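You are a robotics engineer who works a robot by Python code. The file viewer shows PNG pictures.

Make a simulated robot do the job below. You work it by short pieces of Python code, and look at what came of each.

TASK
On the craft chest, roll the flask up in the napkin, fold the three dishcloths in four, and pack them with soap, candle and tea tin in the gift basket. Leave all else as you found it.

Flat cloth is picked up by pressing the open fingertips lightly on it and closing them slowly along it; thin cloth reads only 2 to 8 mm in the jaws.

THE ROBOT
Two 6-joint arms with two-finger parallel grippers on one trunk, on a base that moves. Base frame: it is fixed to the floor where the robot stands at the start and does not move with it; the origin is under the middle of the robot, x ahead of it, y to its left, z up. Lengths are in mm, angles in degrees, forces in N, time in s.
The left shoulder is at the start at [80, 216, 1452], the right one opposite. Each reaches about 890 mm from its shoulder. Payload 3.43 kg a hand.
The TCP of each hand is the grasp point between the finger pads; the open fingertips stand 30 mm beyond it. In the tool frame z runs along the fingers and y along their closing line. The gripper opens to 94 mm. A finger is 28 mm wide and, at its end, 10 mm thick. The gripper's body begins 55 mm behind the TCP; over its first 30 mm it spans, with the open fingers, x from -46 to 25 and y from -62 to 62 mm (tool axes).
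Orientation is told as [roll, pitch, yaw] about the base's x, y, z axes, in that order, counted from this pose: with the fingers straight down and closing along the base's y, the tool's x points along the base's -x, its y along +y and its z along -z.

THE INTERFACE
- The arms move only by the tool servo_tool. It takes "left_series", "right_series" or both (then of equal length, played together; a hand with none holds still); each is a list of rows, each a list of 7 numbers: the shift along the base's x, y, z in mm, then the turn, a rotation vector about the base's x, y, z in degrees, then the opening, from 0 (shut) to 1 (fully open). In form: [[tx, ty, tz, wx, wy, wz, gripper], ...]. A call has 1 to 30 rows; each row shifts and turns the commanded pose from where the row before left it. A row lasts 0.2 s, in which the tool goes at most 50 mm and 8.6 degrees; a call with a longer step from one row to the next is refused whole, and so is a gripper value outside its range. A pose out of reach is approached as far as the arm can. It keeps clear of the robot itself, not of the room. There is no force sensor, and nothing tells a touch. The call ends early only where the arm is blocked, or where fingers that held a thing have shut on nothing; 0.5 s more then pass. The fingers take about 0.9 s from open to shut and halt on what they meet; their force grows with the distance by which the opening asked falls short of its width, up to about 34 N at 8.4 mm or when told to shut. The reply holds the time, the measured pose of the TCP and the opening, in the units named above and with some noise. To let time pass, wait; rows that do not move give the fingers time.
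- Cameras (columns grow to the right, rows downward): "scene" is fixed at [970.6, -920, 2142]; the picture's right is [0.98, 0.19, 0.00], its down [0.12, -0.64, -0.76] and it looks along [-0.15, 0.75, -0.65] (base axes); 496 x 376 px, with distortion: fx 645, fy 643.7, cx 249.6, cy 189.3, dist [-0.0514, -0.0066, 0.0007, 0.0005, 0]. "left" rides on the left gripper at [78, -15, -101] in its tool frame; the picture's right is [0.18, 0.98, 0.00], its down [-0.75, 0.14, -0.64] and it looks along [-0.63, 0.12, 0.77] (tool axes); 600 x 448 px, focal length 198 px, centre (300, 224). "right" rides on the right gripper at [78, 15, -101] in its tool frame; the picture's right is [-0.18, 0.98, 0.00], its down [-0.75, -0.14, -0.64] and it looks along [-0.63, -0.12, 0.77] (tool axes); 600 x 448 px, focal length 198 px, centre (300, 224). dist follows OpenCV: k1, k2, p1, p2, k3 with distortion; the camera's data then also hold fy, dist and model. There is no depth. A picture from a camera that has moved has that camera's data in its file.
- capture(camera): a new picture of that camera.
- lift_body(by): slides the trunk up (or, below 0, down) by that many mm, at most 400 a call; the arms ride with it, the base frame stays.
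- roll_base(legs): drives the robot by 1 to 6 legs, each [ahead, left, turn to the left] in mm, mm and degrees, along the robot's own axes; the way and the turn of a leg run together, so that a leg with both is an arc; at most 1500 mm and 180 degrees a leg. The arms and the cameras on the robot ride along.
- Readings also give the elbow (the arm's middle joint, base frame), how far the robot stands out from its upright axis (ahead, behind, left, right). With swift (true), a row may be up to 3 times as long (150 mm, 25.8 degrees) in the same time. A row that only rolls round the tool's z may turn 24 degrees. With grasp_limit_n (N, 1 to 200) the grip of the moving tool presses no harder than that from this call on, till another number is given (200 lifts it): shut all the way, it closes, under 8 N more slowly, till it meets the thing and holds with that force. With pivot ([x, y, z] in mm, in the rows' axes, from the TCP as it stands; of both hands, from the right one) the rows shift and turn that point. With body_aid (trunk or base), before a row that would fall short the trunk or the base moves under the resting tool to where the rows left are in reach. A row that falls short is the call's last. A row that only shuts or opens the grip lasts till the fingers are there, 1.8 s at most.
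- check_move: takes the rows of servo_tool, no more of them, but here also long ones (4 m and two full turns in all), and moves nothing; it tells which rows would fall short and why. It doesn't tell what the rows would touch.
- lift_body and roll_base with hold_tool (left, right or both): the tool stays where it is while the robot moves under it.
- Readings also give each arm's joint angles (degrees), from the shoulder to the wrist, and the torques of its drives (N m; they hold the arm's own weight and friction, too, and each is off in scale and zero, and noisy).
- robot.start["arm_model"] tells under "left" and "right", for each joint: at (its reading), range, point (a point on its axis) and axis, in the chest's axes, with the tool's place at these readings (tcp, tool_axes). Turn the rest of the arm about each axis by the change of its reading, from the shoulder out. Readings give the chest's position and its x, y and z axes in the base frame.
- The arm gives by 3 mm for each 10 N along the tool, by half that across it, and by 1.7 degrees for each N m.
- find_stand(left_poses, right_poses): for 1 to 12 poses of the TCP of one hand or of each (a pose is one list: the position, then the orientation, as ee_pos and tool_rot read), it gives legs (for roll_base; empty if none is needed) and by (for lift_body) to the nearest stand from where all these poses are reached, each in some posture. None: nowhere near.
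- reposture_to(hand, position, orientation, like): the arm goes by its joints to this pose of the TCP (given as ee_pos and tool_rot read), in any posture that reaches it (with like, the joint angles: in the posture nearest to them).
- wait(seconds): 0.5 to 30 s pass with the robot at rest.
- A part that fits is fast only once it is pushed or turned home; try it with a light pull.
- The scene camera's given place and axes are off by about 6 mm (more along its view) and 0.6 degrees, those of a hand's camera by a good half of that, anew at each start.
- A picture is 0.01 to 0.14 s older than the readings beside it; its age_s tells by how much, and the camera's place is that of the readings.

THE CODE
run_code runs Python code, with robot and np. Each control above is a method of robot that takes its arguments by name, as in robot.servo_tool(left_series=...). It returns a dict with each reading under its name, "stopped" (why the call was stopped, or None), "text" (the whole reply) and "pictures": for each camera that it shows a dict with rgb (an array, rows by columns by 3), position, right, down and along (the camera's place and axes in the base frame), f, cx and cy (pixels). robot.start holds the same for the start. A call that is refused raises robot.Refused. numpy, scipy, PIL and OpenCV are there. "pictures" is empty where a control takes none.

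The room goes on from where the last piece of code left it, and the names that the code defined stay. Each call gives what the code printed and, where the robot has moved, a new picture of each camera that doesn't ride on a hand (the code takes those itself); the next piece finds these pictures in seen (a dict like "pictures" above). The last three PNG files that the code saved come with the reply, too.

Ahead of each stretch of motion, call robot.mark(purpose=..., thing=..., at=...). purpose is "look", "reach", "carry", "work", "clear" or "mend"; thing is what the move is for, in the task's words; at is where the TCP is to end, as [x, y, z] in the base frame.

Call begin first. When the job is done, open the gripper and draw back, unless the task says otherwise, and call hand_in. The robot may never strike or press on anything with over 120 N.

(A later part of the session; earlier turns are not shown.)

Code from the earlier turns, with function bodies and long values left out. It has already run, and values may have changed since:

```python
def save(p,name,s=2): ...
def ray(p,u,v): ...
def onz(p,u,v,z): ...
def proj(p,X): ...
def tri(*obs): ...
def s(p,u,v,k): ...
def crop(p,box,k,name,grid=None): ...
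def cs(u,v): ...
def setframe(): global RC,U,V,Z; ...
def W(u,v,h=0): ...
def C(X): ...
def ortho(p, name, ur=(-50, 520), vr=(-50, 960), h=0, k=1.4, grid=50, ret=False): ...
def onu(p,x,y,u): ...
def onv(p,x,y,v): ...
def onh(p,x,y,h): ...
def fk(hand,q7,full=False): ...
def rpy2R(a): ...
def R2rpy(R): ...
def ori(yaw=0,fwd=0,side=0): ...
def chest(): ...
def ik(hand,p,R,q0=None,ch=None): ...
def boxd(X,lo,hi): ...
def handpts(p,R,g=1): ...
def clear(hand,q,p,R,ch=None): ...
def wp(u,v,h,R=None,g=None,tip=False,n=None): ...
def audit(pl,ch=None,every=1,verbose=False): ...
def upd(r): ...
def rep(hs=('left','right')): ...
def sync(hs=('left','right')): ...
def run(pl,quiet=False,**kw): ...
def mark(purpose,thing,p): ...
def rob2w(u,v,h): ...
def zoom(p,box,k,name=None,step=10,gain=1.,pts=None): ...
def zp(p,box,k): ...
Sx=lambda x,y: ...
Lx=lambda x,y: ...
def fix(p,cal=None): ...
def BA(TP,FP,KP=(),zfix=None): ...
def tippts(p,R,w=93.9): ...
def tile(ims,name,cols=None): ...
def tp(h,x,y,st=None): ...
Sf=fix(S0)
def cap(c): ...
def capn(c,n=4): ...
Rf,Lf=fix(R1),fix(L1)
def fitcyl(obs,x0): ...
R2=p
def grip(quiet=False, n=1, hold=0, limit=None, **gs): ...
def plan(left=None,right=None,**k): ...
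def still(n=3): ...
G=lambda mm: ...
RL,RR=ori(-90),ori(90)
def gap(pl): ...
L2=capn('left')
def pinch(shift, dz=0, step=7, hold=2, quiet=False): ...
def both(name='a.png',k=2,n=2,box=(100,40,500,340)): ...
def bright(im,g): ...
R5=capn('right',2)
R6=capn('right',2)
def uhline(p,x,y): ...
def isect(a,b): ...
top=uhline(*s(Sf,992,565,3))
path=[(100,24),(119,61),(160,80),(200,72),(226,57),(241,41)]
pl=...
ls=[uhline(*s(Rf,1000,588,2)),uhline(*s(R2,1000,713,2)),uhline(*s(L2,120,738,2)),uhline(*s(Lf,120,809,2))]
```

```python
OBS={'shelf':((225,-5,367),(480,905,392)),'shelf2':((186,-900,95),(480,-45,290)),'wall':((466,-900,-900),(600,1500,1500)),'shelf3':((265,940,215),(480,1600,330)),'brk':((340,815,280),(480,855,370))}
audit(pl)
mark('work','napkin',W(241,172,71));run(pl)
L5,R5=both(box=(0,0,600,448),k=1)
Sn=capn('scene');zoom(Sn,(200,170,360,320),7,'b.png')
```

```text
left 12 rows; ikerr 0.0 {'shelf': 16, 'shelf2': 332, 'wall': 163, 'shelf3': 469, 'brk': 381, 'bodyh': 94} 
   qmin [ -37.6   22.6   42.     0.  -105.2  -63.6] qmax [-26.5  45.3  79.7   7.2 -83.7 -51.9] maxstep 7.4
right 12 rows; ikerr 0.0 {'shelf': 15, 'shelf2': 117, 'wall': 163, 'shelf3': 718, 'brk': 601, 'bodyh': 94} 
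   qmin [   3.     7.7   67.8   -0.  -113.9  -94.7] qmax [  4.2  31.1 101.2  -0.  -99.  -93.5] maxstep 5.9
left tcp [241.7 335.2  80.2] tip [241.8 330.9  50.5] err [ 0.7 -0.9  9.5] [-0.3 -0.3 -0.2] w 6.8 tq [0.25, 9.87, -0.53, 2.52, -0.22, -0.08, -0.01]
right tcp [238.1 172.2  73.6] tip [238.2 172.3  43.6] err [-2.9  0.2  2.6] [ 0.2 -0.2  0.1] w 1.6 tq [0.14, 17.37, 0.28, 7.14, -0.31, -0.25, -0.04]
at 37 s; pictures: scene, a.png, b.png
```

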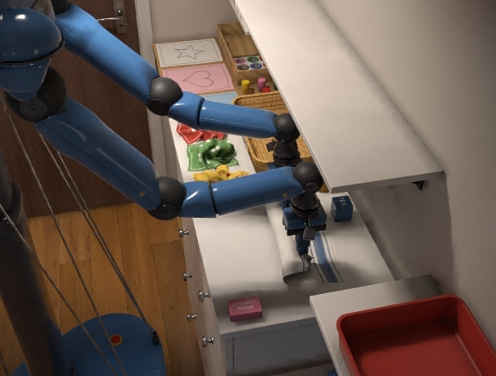

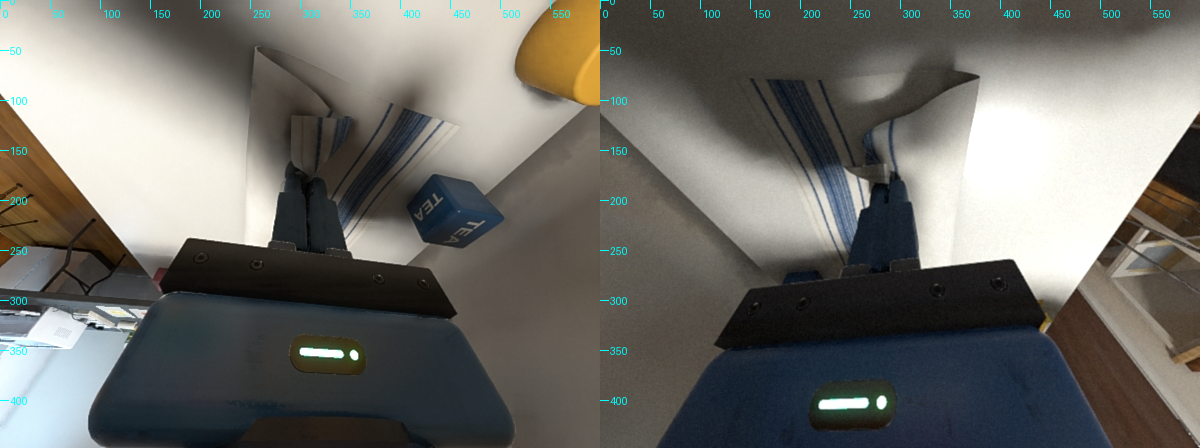

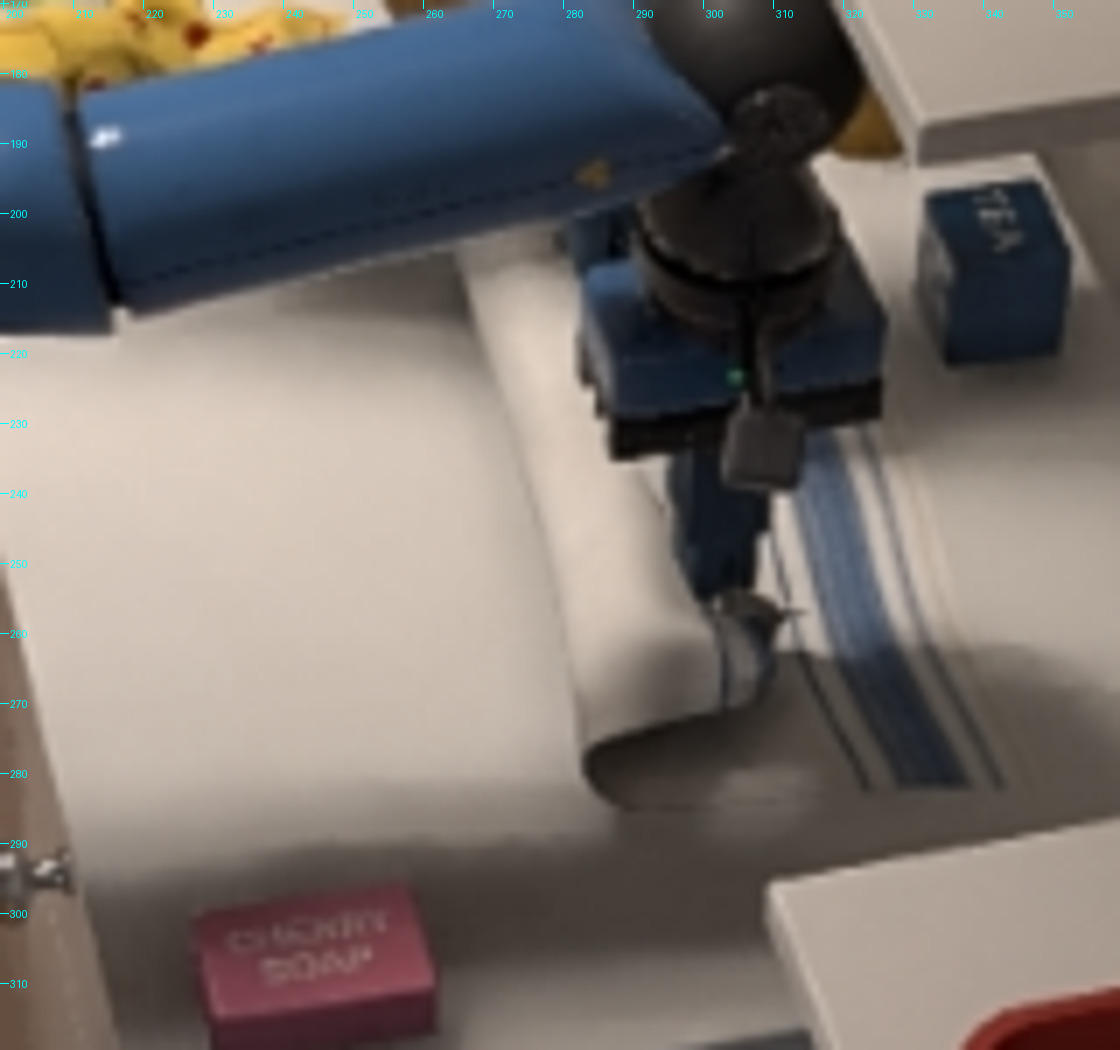

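```python
tile([zoom(L5,(220,30,420,250),4,step=20),zoom(R5,(200,30,400,250),4,step=20,gain=1.7)],'a.png')
def tang(p,x,y,h=27,R=26,side=1):
    o,d=uhline(p,x,y);d=d/np.linalg.norm(d)
    u=o[0]+d[0]*(h-o[1])/d[1]
    return round(u+side*R/abs(d[1]),1), onh(p,x,y,h)[1].round()
for q in[(253,100),(250,160),(246,220)]: print('L',tang(L5,*q))
for q in[(372,110),(360,170),(348,230)]: print('R',tang(R5,*q))
zz=zp(Sn,(200,170,360,320),7)
for q in[(460,265),(505,400),(545,545),(572,680)]: print('S',tang(*zz(*q)))
```

```text
L (np.float64(228.1), np.float64(380.0))
L (np.float64(226.0), np.float64(336.0))
L (np.float64(221.4), np.float64(263.0))
R (np.float64(206.3), np.float64(127.0))
R (np.float64(212.7), np.float64(166.0))
R (np.float64(222.7), np.float64(226.0))
S (np.float64(222.9), np.float64(366.0))
S (np.float64(221.1), np.float64(289.0))
S (np.float64(216.3), np.float64(212.0))
S (np.float64(208.6), np.float64(145.0))
at 37 s; pictures: a.png
```

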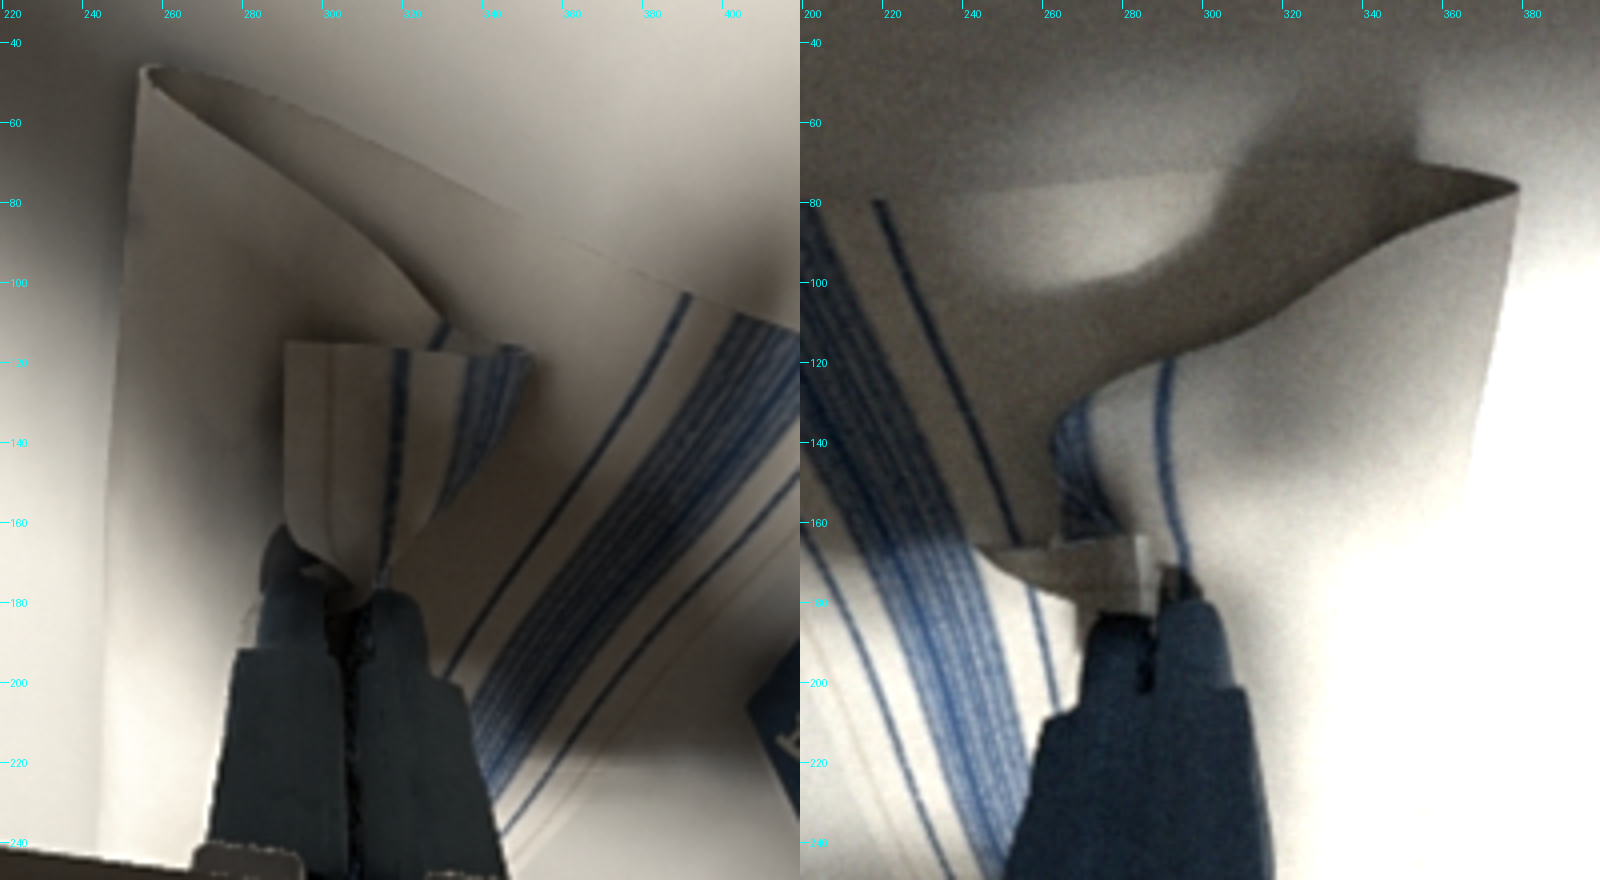

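```python
tile([ortho(L5,None,ur=(140,440),vr=(220,460),k=2.8,grid=20),bright(ortho(R5,None,ur=(140,440),vr=(40,280),k=2.8,grid=20),1.6)],'o.png')
```

```text
at 37 s; pictures: o.png
```

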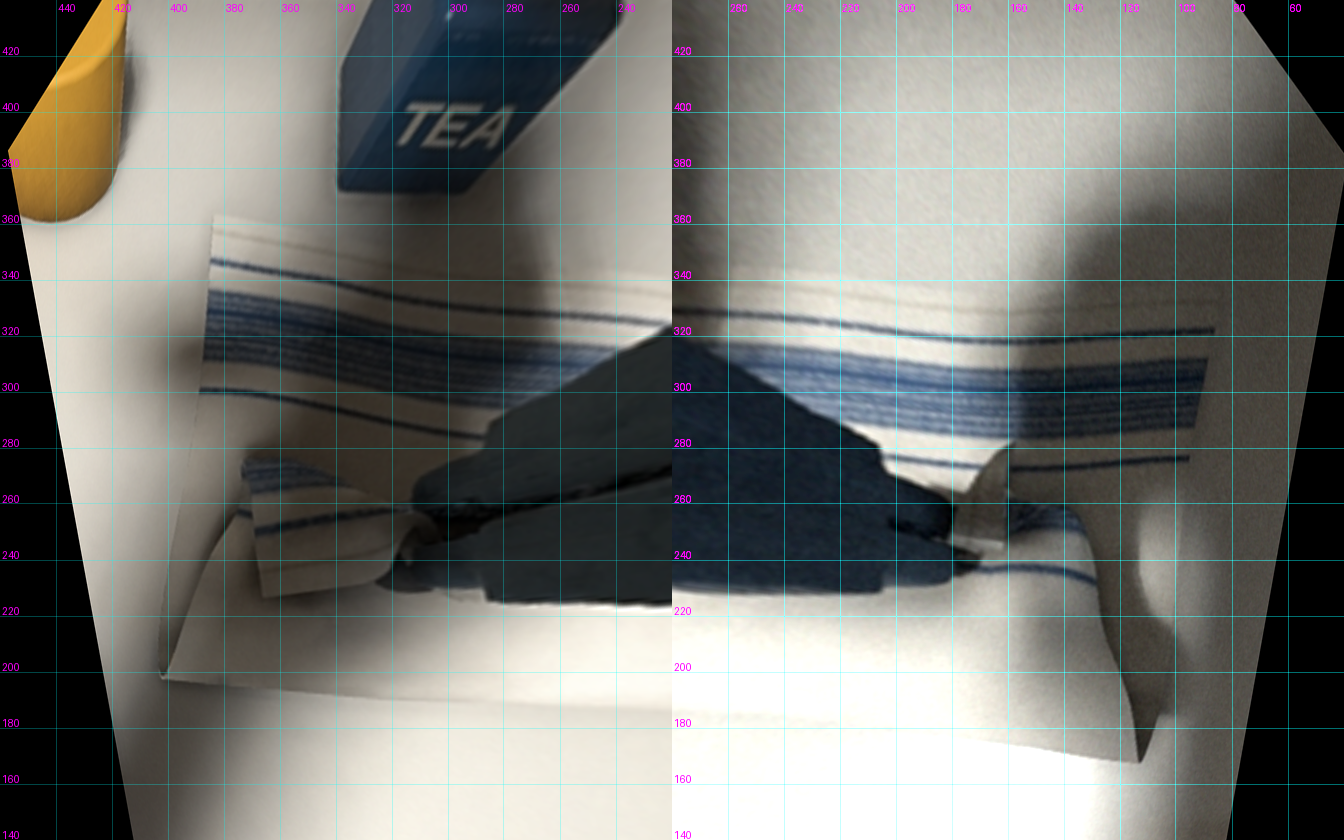

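```python
pl=plan(left=[wp(244,332,53,ori(-90,2,-8),G(16),tip=True,n=1),wp(262,332,57,ori(-90,10,-8),G(45),tip=True,n=2),wp(296,332,60,ori(-90,20,-8),G(60),tip=True,n=3)],
        right=[wp(243,172,44,ori(90,1),G(16),tip=True,n=1),wp(260,172,48,ori(90,8),G(45),tip=True,n=2),wp(288,172,50,ori(90,15),G(60),tip=True,n=3)],mm=20)
audit(pl)
mark('work','napkin',W(280,172,79));run(pl)
L6,R6=both(box=(150,30,450,280),k=3)
Sn=capn('scene');zoom(Sn,(240,170,370,310),7,'b.png')
```

```text
left 7 rows; ikerr 0.0 {'shelf': 30, 'shelf2': 342, 'wall': 116, 'shelf3': 471, 'brk': 375, 'bodyh': 115} 
   qmin [-27.6  39.7  44.1  -2.4 -84.5 -63.3] qmax [-26.6  44.8  53.6   6.7 -71.5 -61.6] maxstep 4.6
right 7 rows; ikerr 0.0 {'shelf': 36, 'shelf2': 117, 'wall': 123, 'shelf3': 718, 'brk': 601, 'bodyh': 116} 
   qmin [  3.1  28.8  67.7   0.  -98.6 -93.6] qmax [  3.2  31.2  72.1   1.  -85.6 -93.6] maxstep 2.7
left tcp [285.6 335.8  87.9] tip [295.7 331.6  60. ] err [-0.2 -0.2 -0. ] [-0.2  0.2 -0.2] w 60.1 tq [0.0, 18.97, -0.48, 7.98, 0.05, 0.46, 0.02]
right tcp [279.4 171.   79.2] tip [287.1 171.1  50.2] err [-0.8 -1.   0.2] [-0.   0.3  0.1] w 60.5 tq [-0.02, 18.34, 0.54, 7.65, -0.08, 0.19, -0.05]
at 39 s; pictures: scene, a.png, b.png
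```

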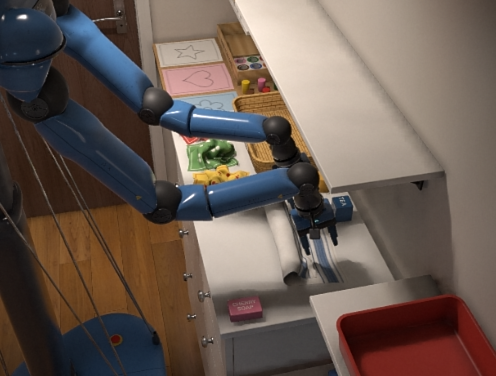

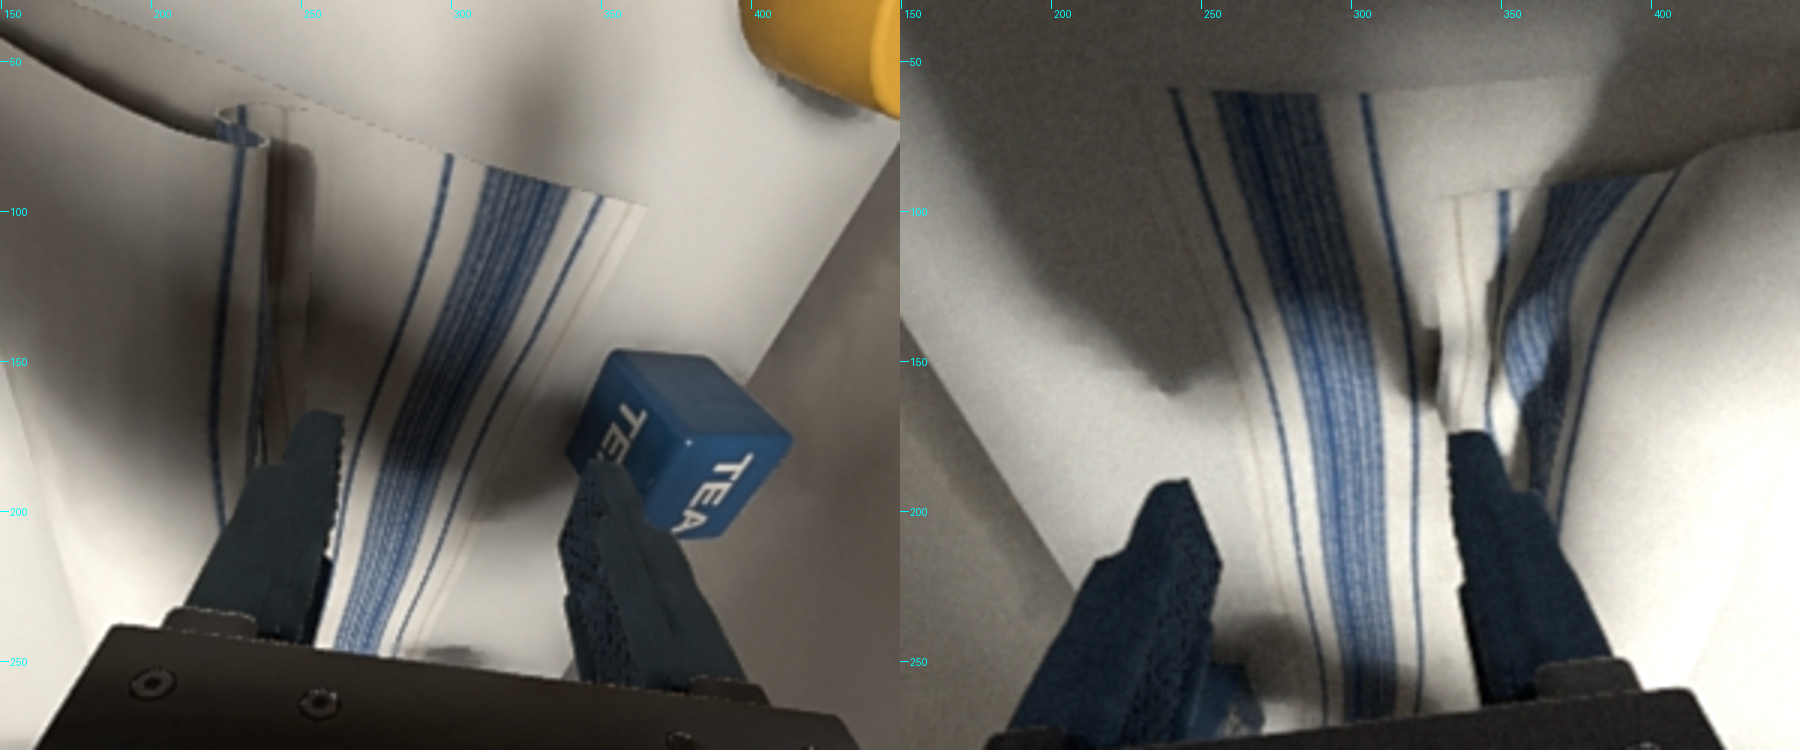

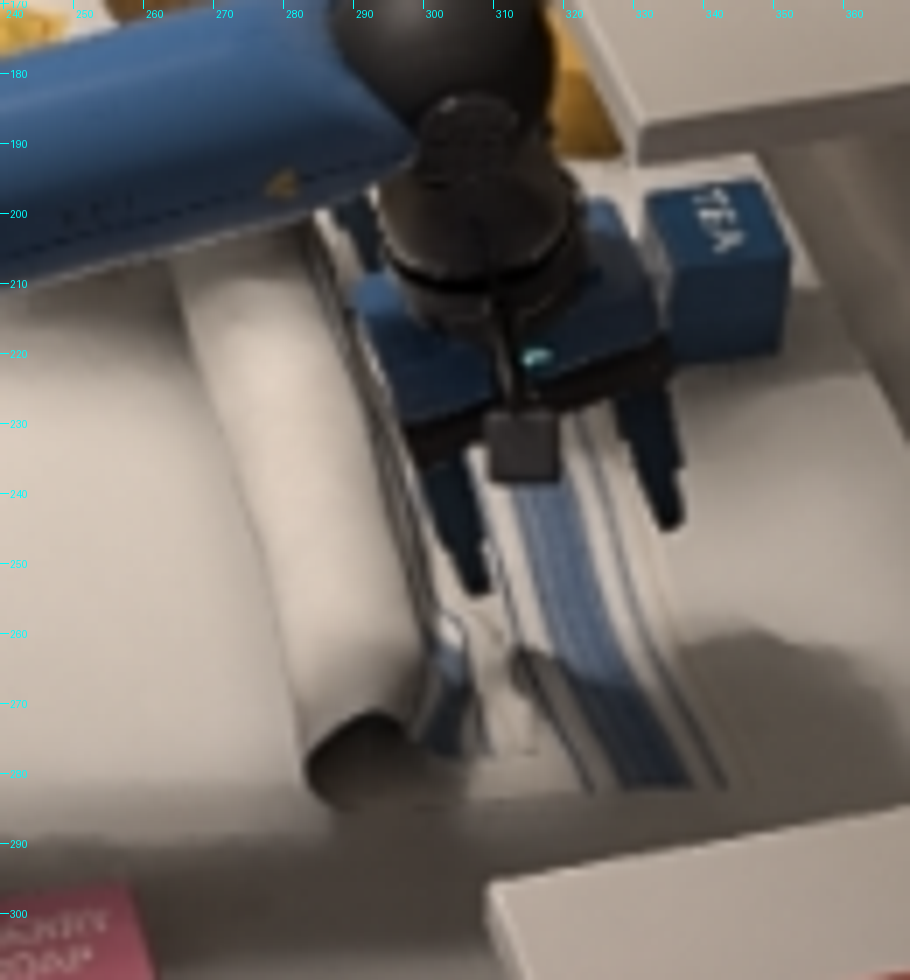

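```python
zz=zp(Sn,(240,170,370,310),7)
for q in[(172,265),(212,400),(262,545),(292,680)]: print('near',tang(*zz(*q)))
for q in[(325,262),(368,400),(408,545),(427,630)]: print('far',tang(*zz(*q),side=-1))
print('far L',[tang(L6,*q,side=-1) for q in[(238,90),(239,140)]])
def stroke(uc,d,th,R=26.5,hc=28.3,half=16,press=2.,phi0=58,n=14):
    # fingertip plate (half length half, tilted th) rolls a cylinder from uc by d without slip; returns tip centre (u,h)
    t=np.radians(th);a=np.array([np.cos(t),np.sin(t)]);Re=R-press
    ph0=np.radians(phi0);s1=max(0,(np.pi/2-t-ph0))*R;out=[]
    for s_ in np.linspace(0,d,n):
        c=np.array([uc+s_,hc])
        if s_<s1: ph=ph0+s_/R;off=half
        elif s_<s1+2*half: ph=np.pi/2-t;off=half-(s_-s1)
        else: ph=np.pi/2-t+(s_-s1-2*half)/R;off=-half
        out.append(c+Re*np.array([-np.cos(ph),np.sin(ph)])-off*a)
    return np.array(out)
print(stroke(215,60,10))
```

```text
near (np.float64(219.9), np.float64(367.0))
near (np.float64(216.3), np.float64(290.0))
near (np.float64(215.2), np.float64(212.0))
near (np.float64(208.6), np.float64(145.0))
far (np.float64(223.7), np.float64(355.0))
far (np.float64(218.9), np.float64(277.0))
far (np.float64(212.4), np.float64(200.0))
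far (np.float64(207.2), np.float64(158.0))
far L [(np.float64(227.8), np.float64(386.0)), (np.float64(227.8), np.float64(355.0))]
[[186.3  46.3]
 [194.7  48.2]
 [203.4  49.5]
 [212.4  50.3]
 [221.6  51.1]
 [230.8  51.9]
 [239.9  52.7]
 [249.1  53.5]
 [258.3  54.3]
 [267.4  55.1]
 [276.3  55.6]
 [285.2  55.3]
 [293.9  54.3]
 [302.5  52.6]]
at 39 s; pictures: none, as the robot has not moved
```

```python
SK=-4.
def along(u,h,u0=216,v0=246): return (u,v0+np.tan(np.radians(SK))*(u-u0),h)
sk=stroke(216,60,10,R=25.5,hc=27.3,press=3.,n=8)
Rs=ori(90+SK,10)
pl=plan(left=[wp(280,360,86,ori(-90,24,-6),G(60),tip=True),wp(200,470,122,ori(-90,22,-6),tip=True),wp(120,550,125,ori(-90,16,-6),tip=True),wp(70,580,112,ori(-90,10,-8),G(52),tip=True)],
        right=[wp(275,178,68,ori(90,18),G(45),tip=True),wp(215,215,72,ori(90+SK,16),G(24),tip=True),wp(178,245,62,Rs,G(20),tip=True),wp(*along(sk[0,0]-6,sk[0,1]+2),Rs,tip=True)])
audit(pl);print(gap(pl))
mark('reach','napkin',pl['right']['p'][-1]);run(pl)
R7=capn('right',2)
pl=plan(right=[wp(*along(*q),Rs,tip=True) for q in sk],mm=11);audit(pl)
zoom(R7,(150,20,450,280),3,'a.png',step=50,gain=1.5)
```

```text
left 12 rows; ikerr 0.0 {'shelf': 28, 'shelf2': 351, 'wall': 122, 'shelf3': 301, 'brk': 264, 'bodyh': 124} 
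   qmin [ -27.6    0.4   61.9   -5.7 -113.8  -81.9] qmax [ -3.7  35.9 124.2   7.9 -75.4 -61.7] maxstep 11.4
right 12 rows; ikerr 0.0 {'shelf': 29, 'shelf2': 119, 'wall': 128, 'shelf3': 652, 'brk': 546, 'bodyh': 118} 
   qmin [  -6.1   14.    76.6   -1.  -101.2  -93.4] qmax [  3.   26.8  97.9   1.  -87.3 -80.6] maxstep 5.9
86
left tcp [ 63.7 583.6 141.1] tip [ 68.9 579.4 111.9] err [-1.1 -0.5 -0.2] [-0.  -0.  -0.1] w 52.1 tq [-0.42, 7.75, -0.51, 6.73, 0.12, 0.22, 0.06]
right tcp [176.  248.3  76.1] tip [181.3 248.4  46.6] err [-1.1 -0.1  1. ] [ 0.1 -0.1  0.2] w 21.7 tq [0.19, 13.38, -0.38, 7.57, -0.14, 0.08, -0.12]
right 13 rows; ikerr 0.0 {'shelf': 33, 'shelf2': 182, 'wall': 106, 'shelf3': 649, 'brk': 530, 'bodyh': 116} 
   qmin [ -6.   15.2  61.6  -1.  -97.8 -82.5] qmax [ -4.   35.3  92.6  -0.6 -86.9 -80.7] maxstep 3.6
at 42 s; pictures: scene, a.png
```

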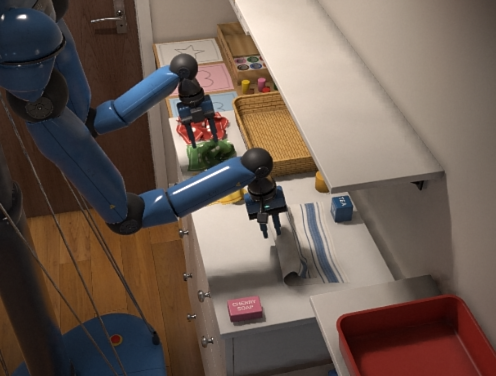

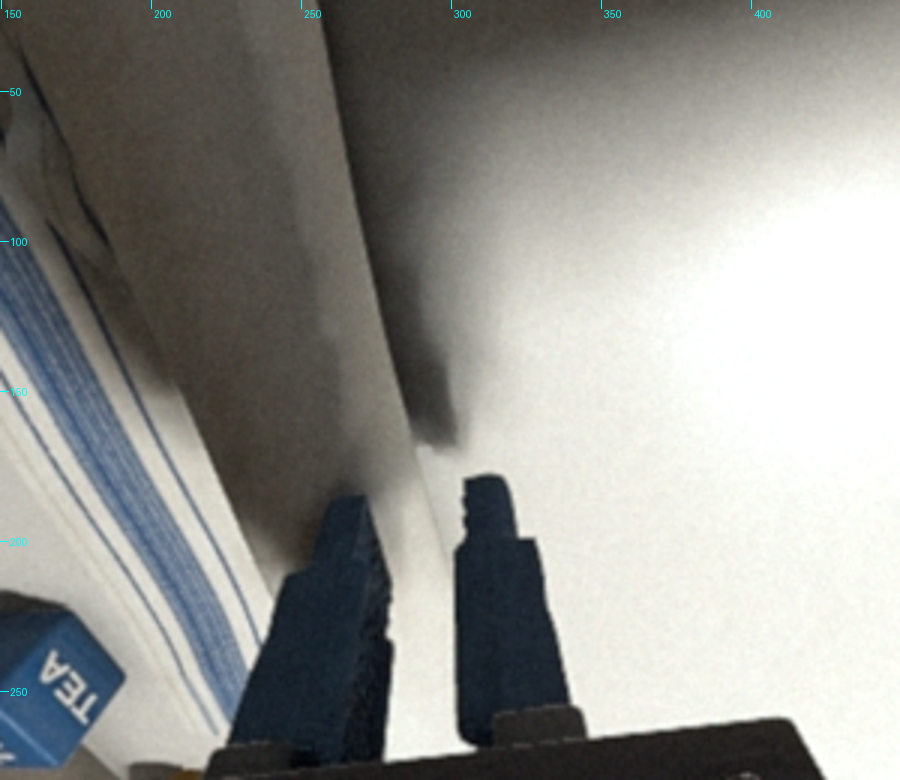

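```python
print([tang(R7,*q) for q in[(263,60),(275,115),(288,168)]])
mark('work','napkin',pl['right']['p'][-1]);run(pl)
R8=capn('right',2);zoom(R8,(150,0,450,280),3,'a.png',step=50,gain=1.5)
Sn=capn('scene');zoom(Sn,(240,170,370,310),7,'b.png')
```

```text
[(np.float64(207.7), np.float64(168.0)), (np.float64(210.3), np.float64(196.0)), (np.float64(212.5), np.float64(233.0))]
right tcp [297.1 239.7  79.3] tip [302.3 239.8  49.8] err [-1.  -0.2  0.4] [ 0.1 -0.   0.2] w 21.7 tq [-0.49, 19.08, -0.13, 7.0, -0.1, 0.01, -0.05]
at 45 s; pictures: scene, a.png, b.png
```

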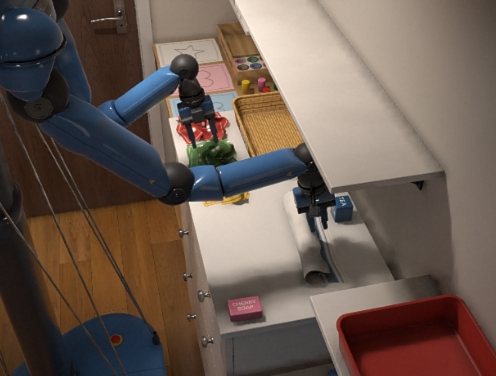

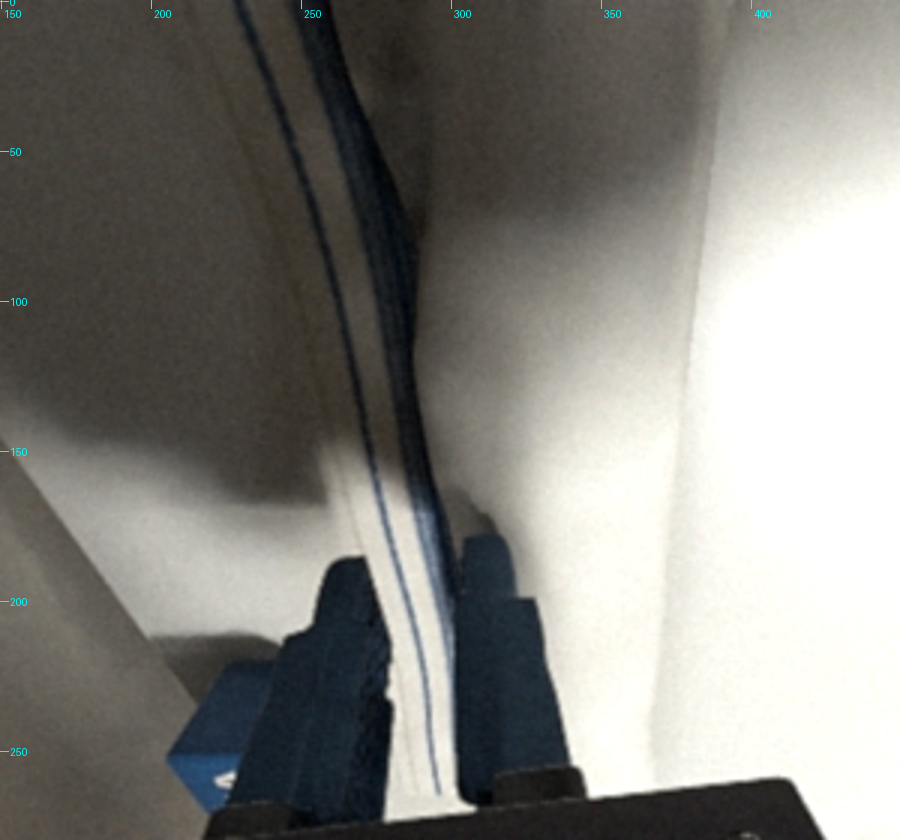

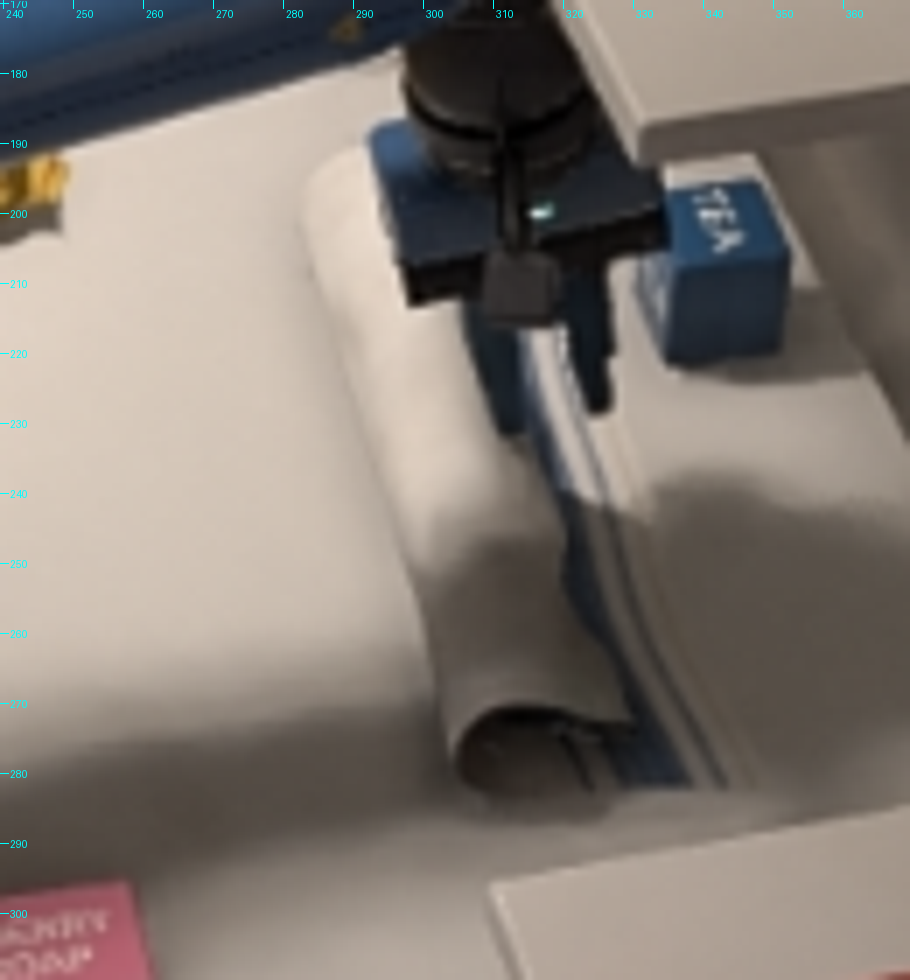

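```python
zz=zp(Sn,(240,170,370,310),7)
for q in[(312,265),(358,400),(405,545),(438,680)]: print('near',tang(*zz(*q)))
print([tang(R8,*q) for q in[(386,60),(378,125),(371,190)]])
print('far',[tang(R8,*q,side=-1) for q in[(290,70),(288,120),(297,170)]])
for q in [(557,485),(565,545)]: print('far',tang(*zz(*q),side=-1))
print('edge',[onh(R8,*q,2) for q in[(232,70),(255,150)]])
```

```text
near (np.float64(273.0), np.float64(355.0))
near (np.float64(269.9), np.float64(278.0))
near (np.float64(265.9), np.float64(200.0))
near (np.float64(258.8), np.float64(134.0))
[(np.float64(262.5), np.float64(175.0)), (np.float64(266.4), np.float64(207.0)), (np.float64(271.4), np.float64(255.0))]
far [(np.float64(261.5), np.float64(167.0)), (np.float64(270.0), np.float64(192.0)), (np.float64(273.0), np.float64(229.0))]
far (np.float64(273.8), np.float64(218.0))
far (np.float64(267.4), np.float64(187.0))
edge [array([334.8, 157.8,   2. ]), array([341.1, 215. ,   2. ])]
at 45 s; pictures: none, as the robot has not moved
```

```python
sk=stroke(272,60,22,R=26.,hc=28.,press=3.,n=8);print(sk)
SK=-5.;Rs=ori(90+SK,22);al=lambda u,h:along(u,h,272,240)
pl1=plan(right=[wp(*al(298,68),ori(90+SK,16),tip=True),wp(*al(262,70),Rs,tip=True),wp(*al(sk[0,0]-8,58),Rs,tip=True),wp(*al(sk[0,0]-5,sk[0,1]+2),Rs,tip=True)],mm=25)
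audit(pl1)
mark('reach','napkin',pl1['right']['p'][-1]);run(pl1)
pl=plan(right=[wp(*al(*q),Rs,tip=True) for q in sk],mm=11);audit(pl)
R9=capn('right',2);print([tang(R9,*q) for q in[(263,60)]]);zoom(R9,(150,0,450,280),3,'a.png',step=50,gain=1.5)
```

```text
[[245.   41.5]
 [260.9  44.8]
 [277.4  48.1]
 [293.9  51.3]
 [310.4  54.5]
 [326.5  56.8]
 [342.6  56.6]
 [358.2  54. ]]
right 6 rows; ikerr 0.0 {'shelf': 24, 'shelf2': 180, 'wall': 107, 'shelf3': 652, 'brk': 533, 'bodyh': 98} 
   qmin [ -5.4  15.4  67.5  -1.8 -87.6 -82.1] qmax [ -4.   32.9  91.9  -0.8 -83.2 -80.3] maxstep 8.8
right tcp [227.5 242.2  71.8] tip [238.7 242.2  44. ] err [-1.2 -0.6  0.5] [-0.1  0.1  0. ] w 21.7 tq [0.26, 14.77, -0.1, 7.77, -0.09, 0.25, -0.11]
right 12 rows; ikerr 0.0 {'shelf': 42, 'shelf2': 175, 'wall': 54, 'shelf3': 654, 'brk': 537, 'bodyh': 96} 
   qmin [ -5.2  16.3  57.3  -1.8 -82.5 -82.1] qmax [ -3.2  36.8  88.1  -1.1 -72.2 -80.4] maxstep 4.1
[(np.float64(268.5), np.float64(162.0))]
at 47 s; pictures: scene, a.png
```

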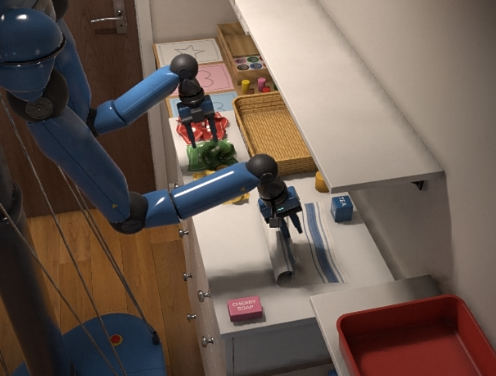

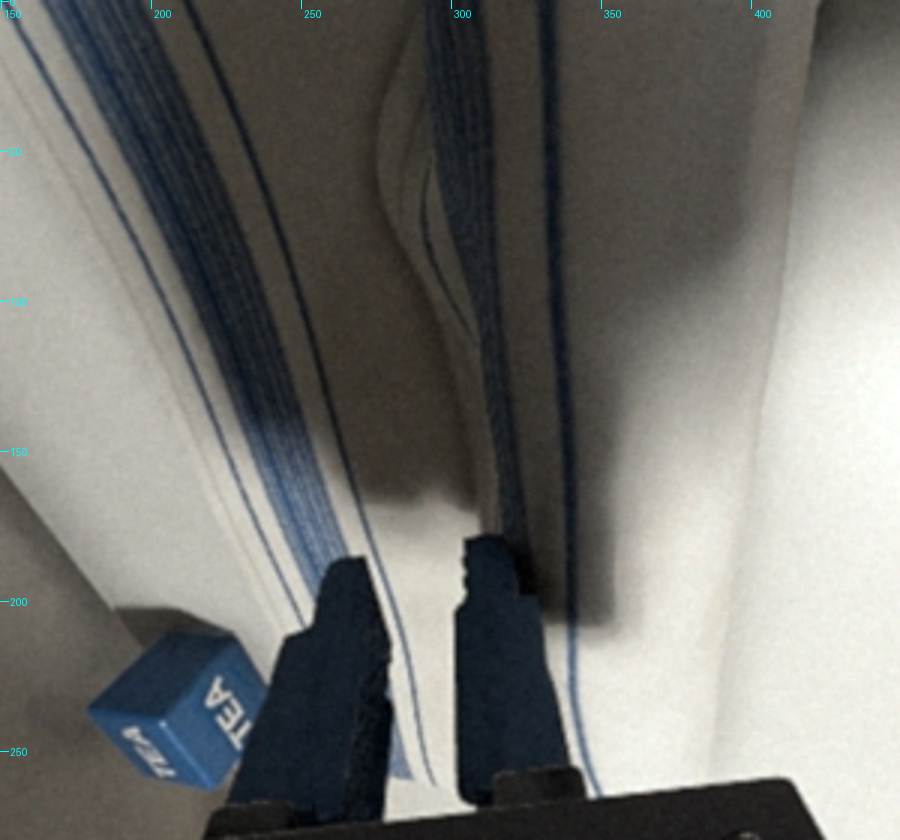

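```python
Sn=capn('scene');zoom(Sn,(230,170,370,310),7,'b.png')
print('near',[tang(R9,*q) for q in[(421,5),(412,80),(403,150),(390,240)]])
print('far',[tang(R9,*q,side=-1) for q in[(292,20),(297,70),(310,120),(316,170)]])
Ln=capn('left');save(Ln,'left.png')
```

```text
near [(np.float64(189.5), np.float64(163.0)), (np.float64(190.8), np.float64(188.0)), (np.float64(192.8), np.float64(221.0)), (np.float64(198.4), np.float64(297.0))]
far [(np.float64(189.1), np.float64(152.0)), (np.float64(191.9), np.float64(171.0)), (np.float64(190.8), np.float64(196.0)), (np.float64(194.1), np.float64(230.0))]
at 47 s; pictures: b.png, left.png
```

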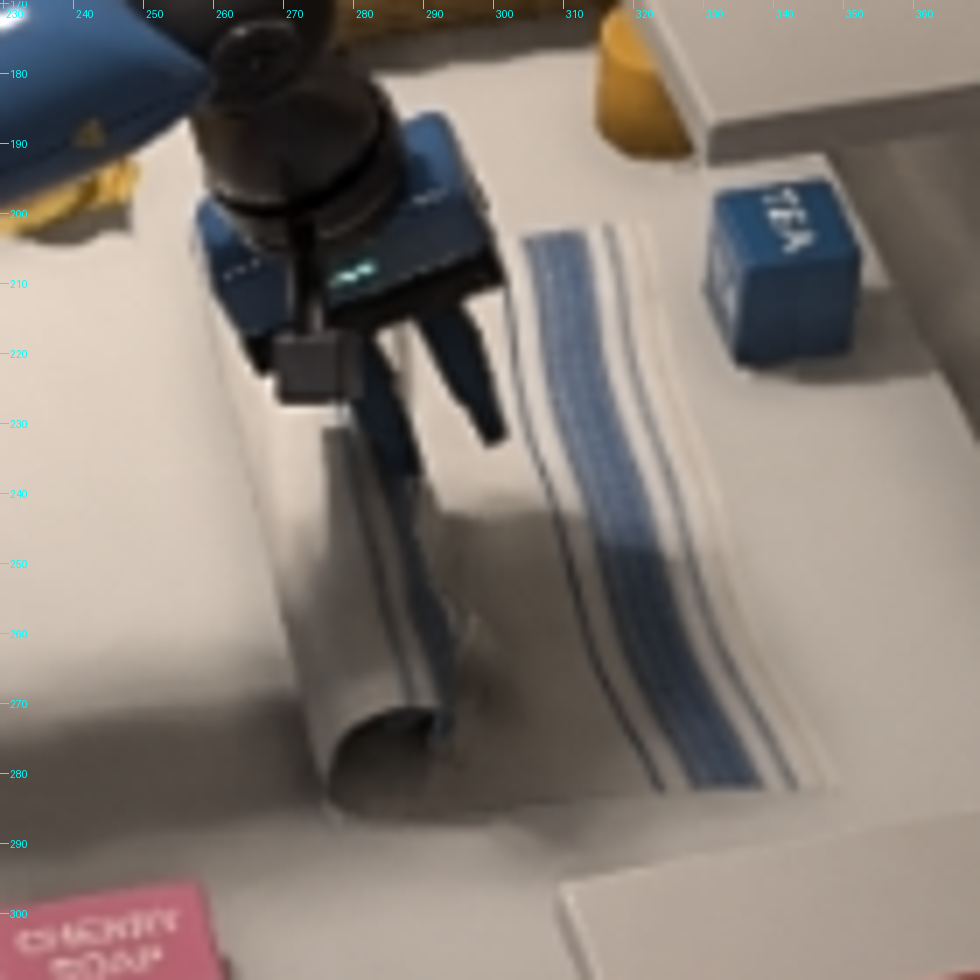

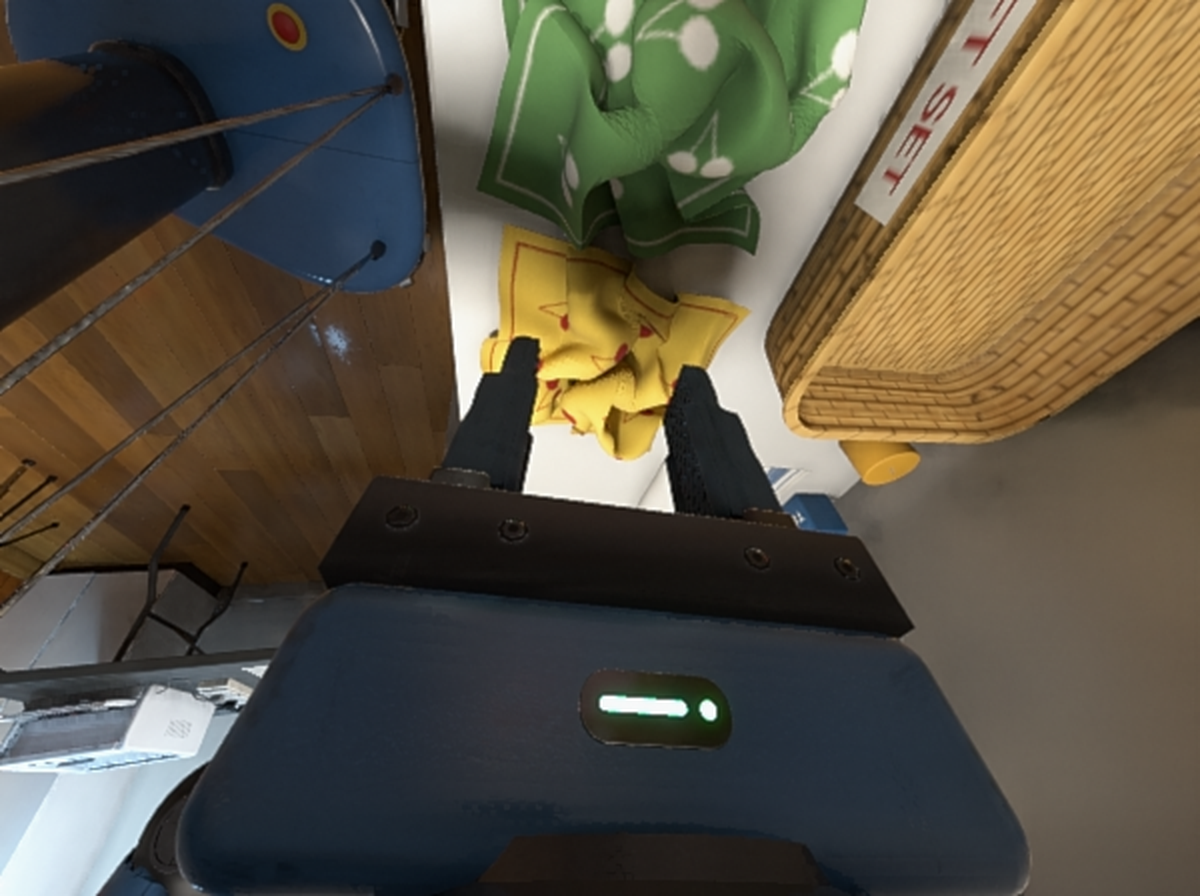

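```python
def stroke2(uc,w,th0,th1,phi0,phi1,R=26.,hc=27.6,press=2.8,ft=8,n=16):
    Re=R-press;beta=np.arcsin(w/2/R)
    tot=R*(np.radians(phi1-phi0)+2*beta)+2*ft;out=[]
    for s_ in np.linspace(0,tot,n):
        th=th0+(th1-th0)*min(1,s_/(.6*tot));t=np.radians(th);a=np.array([np.cos(t),np.sin(t)]);pn=np.pi/2-t
        x=s_-(pn-np.radians(phi0))*R   # travel past the far finger's front corner
        if x<0: ph=pn+x/R;off=w/2+ft
        elif x<ft: ph=pn;off=w/2+ft-x
        elif x<ft+beta*R: ph=pn+(x-ft)/R;off=w/2
        elif x<ft+2*beta*R: ph=pn+(x-ft)/R-2*beta;off=-w/2
        elif x<2*ft+2*beta*R: ph=pn;off=-w/2-(x-ft-2*beta*R)
        else: ph=pn+(x-2*ft-2*beta*R)/R;off=-w/2-ft
        e=np.array([-np.cos(ph),np.sin(ph)])
        q=np.array([uc+s_,hc])+R*e-off*a-np.array([0,press*max(0,np.sin(ph))**2 if x<0 else press])
        out.append([*q,th,uc+s_,np.degrees(ph)])
    return np.array(out)
sk=stroke2(194.5,40,12,22,0,106);print(sk)
SK=-4.;al=lambda u,h:along(u,h,194,243)
pl1=plan(right=[wp(*al(238,70),ori(90+SK,20),G(26),tip=True),wp(*al(185,72),ori(90+SK,16),G(40),tip=True),wp(*al(133,55),ori(90+SK,12),tip=True),wp(*al(sk[0,0]-9,sk[0,1]+1),tip=True,n=2)],mm=28)
audit(pl1)
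mark('mend','napkin',pl1['right']['p'][-1]);run(pl1)
R9=capn('right',2);zoom(R9,(100,0,450,280),3,'a.png',step=50,gain=1.5)
pl=plan(right=[wp(*al(*q[:2]),ori(90+SK,q[2]),tip=True) for q in sk],mm=11);audit(pl)
```

```text
[[141.1  21.8  12.  194.5  -0. ]
 [149.6  28.3  13.1 201.8  16.1]
 [160.   33.8  14.2 209.1  32.2]
 [172.2  38.1  15.3 216.4  48.4]
 [185.7  40.9  16.4 223.8  64.5]
 [200.1  42.3  17.6 231.1  72.4]
 [214.5  43.9  18.7 238.4  79.1]
 [229.3  43.9  19.8 245.7  95.2]
 [243.8  41.9  20.9 253.  111.3]
 [255.7  44.1  22.  260.3  26.9]
 [267.2  50.   22.  267.7  43. ]
 [280.2  54.6  22.  275.   59.1]
 [294.2  57.6  22.  282.3  68. ]
 [308.3  60.3  22.  289.6  73.8]
 [322.8  61.3  22.  296.9  89.9]
 [337.4  60.3  22.  304.2 106. ]]
right 8 rows; ikerr 0.0 {'shelf': 52, 'shelf2': 183, 'wall': 173, 'shelf3': 656, 'brk': 544, 'bodyh': 93} 
   qmin [  -6.8    4.7   91.6   -1.6 -100.5  -81.8] qmax [ -5.   16.9 107.   -1.3 -87.1 -79.9] maxstep 5.7
right tcp [124.5 246.8  52.7] tip [130.6 246.9  23.3] err [-1.4 -0.5  0.6] [ 0.1  0.2 -0. ] w 39.7 tq [-0.41, 10.99, 0.34, 7.53, -0.13, 0.14, -0.07]
right 20 rows; ikerr 0.0 {'shelf': 38, 'shelf2': 176, 'wall': 75, 'shelf3': 656, 'brk': 539, 'bodyh': 92} 
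   qmin [ -6.7   5.6  65.9  -1.6 -94.7 -83. ] qmax [ -3.4  32.5 101.   -1.1 -76.5 -80. ] maxstep 3.5
at 49 s; pictures: scene, a.png
```

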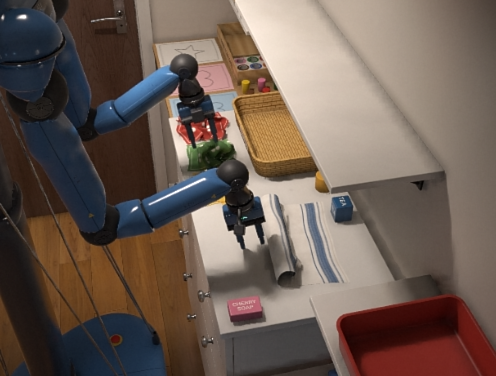

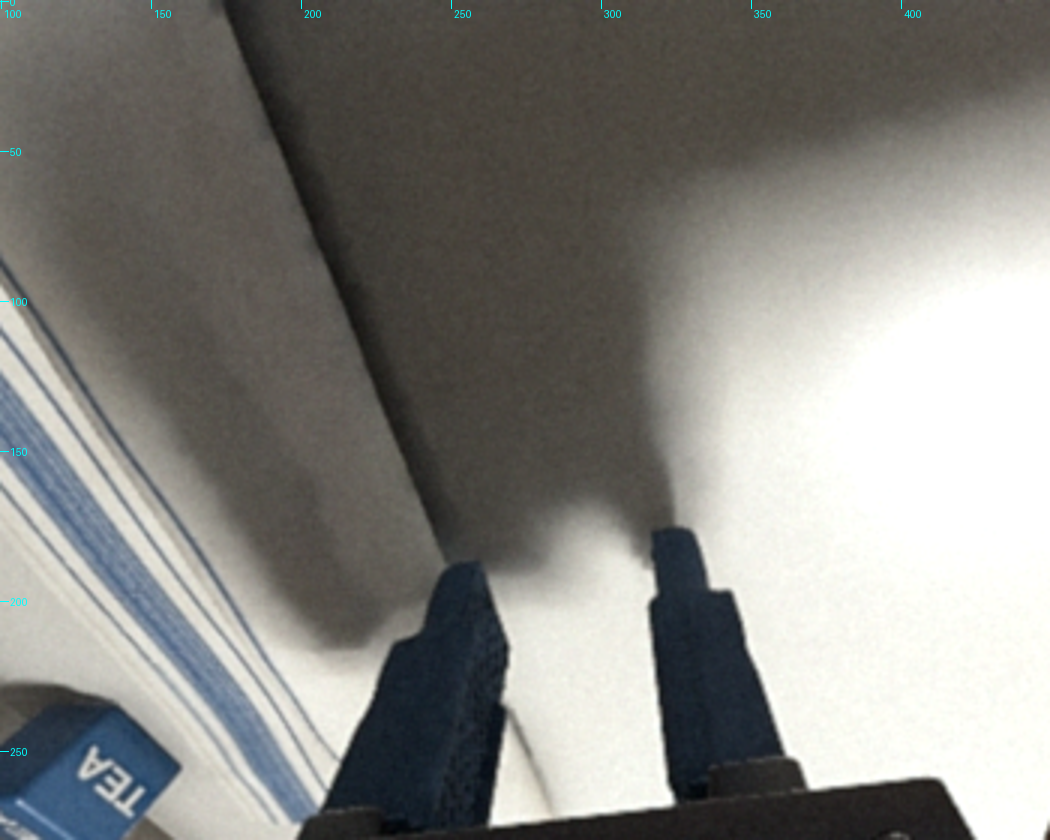

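```python
t=[tang(R9,*q) for q in[(176,5),(203,75),(228,135),(247,182)]];print(t)
assert abs(t[-1][0]-194)<5
mark('work','napkin',pl['right']['p'][-1]);run(pl)
R8=capn('right',2);zoom(R8,(150,0,500,280),3,'a.png',step=50,gain=1.5)
Sn=capn('scene');zoom(Sn,(240,170,370,310),7,'b.png')
```

```text
[(np.float64(183.9), np.float64(140.0)), (np.float64(186.4), np.float64(165.0)), (np.float64(188.1), np.float64(195.0)), (np.float64(190.4), np.float64(227.0))]
right tcp [325.2 232.6  89.3] tip [336.4 232.6  61.5] err [-0.9 -0.4  1.2] [-0.1  0.1 -0. ] w 39.4 tq [0.93, 18.36, 0.22, 7.58, -0.17, 0.28, -0.08]
at 53 s; pictures: scene, a.png, b.png
```

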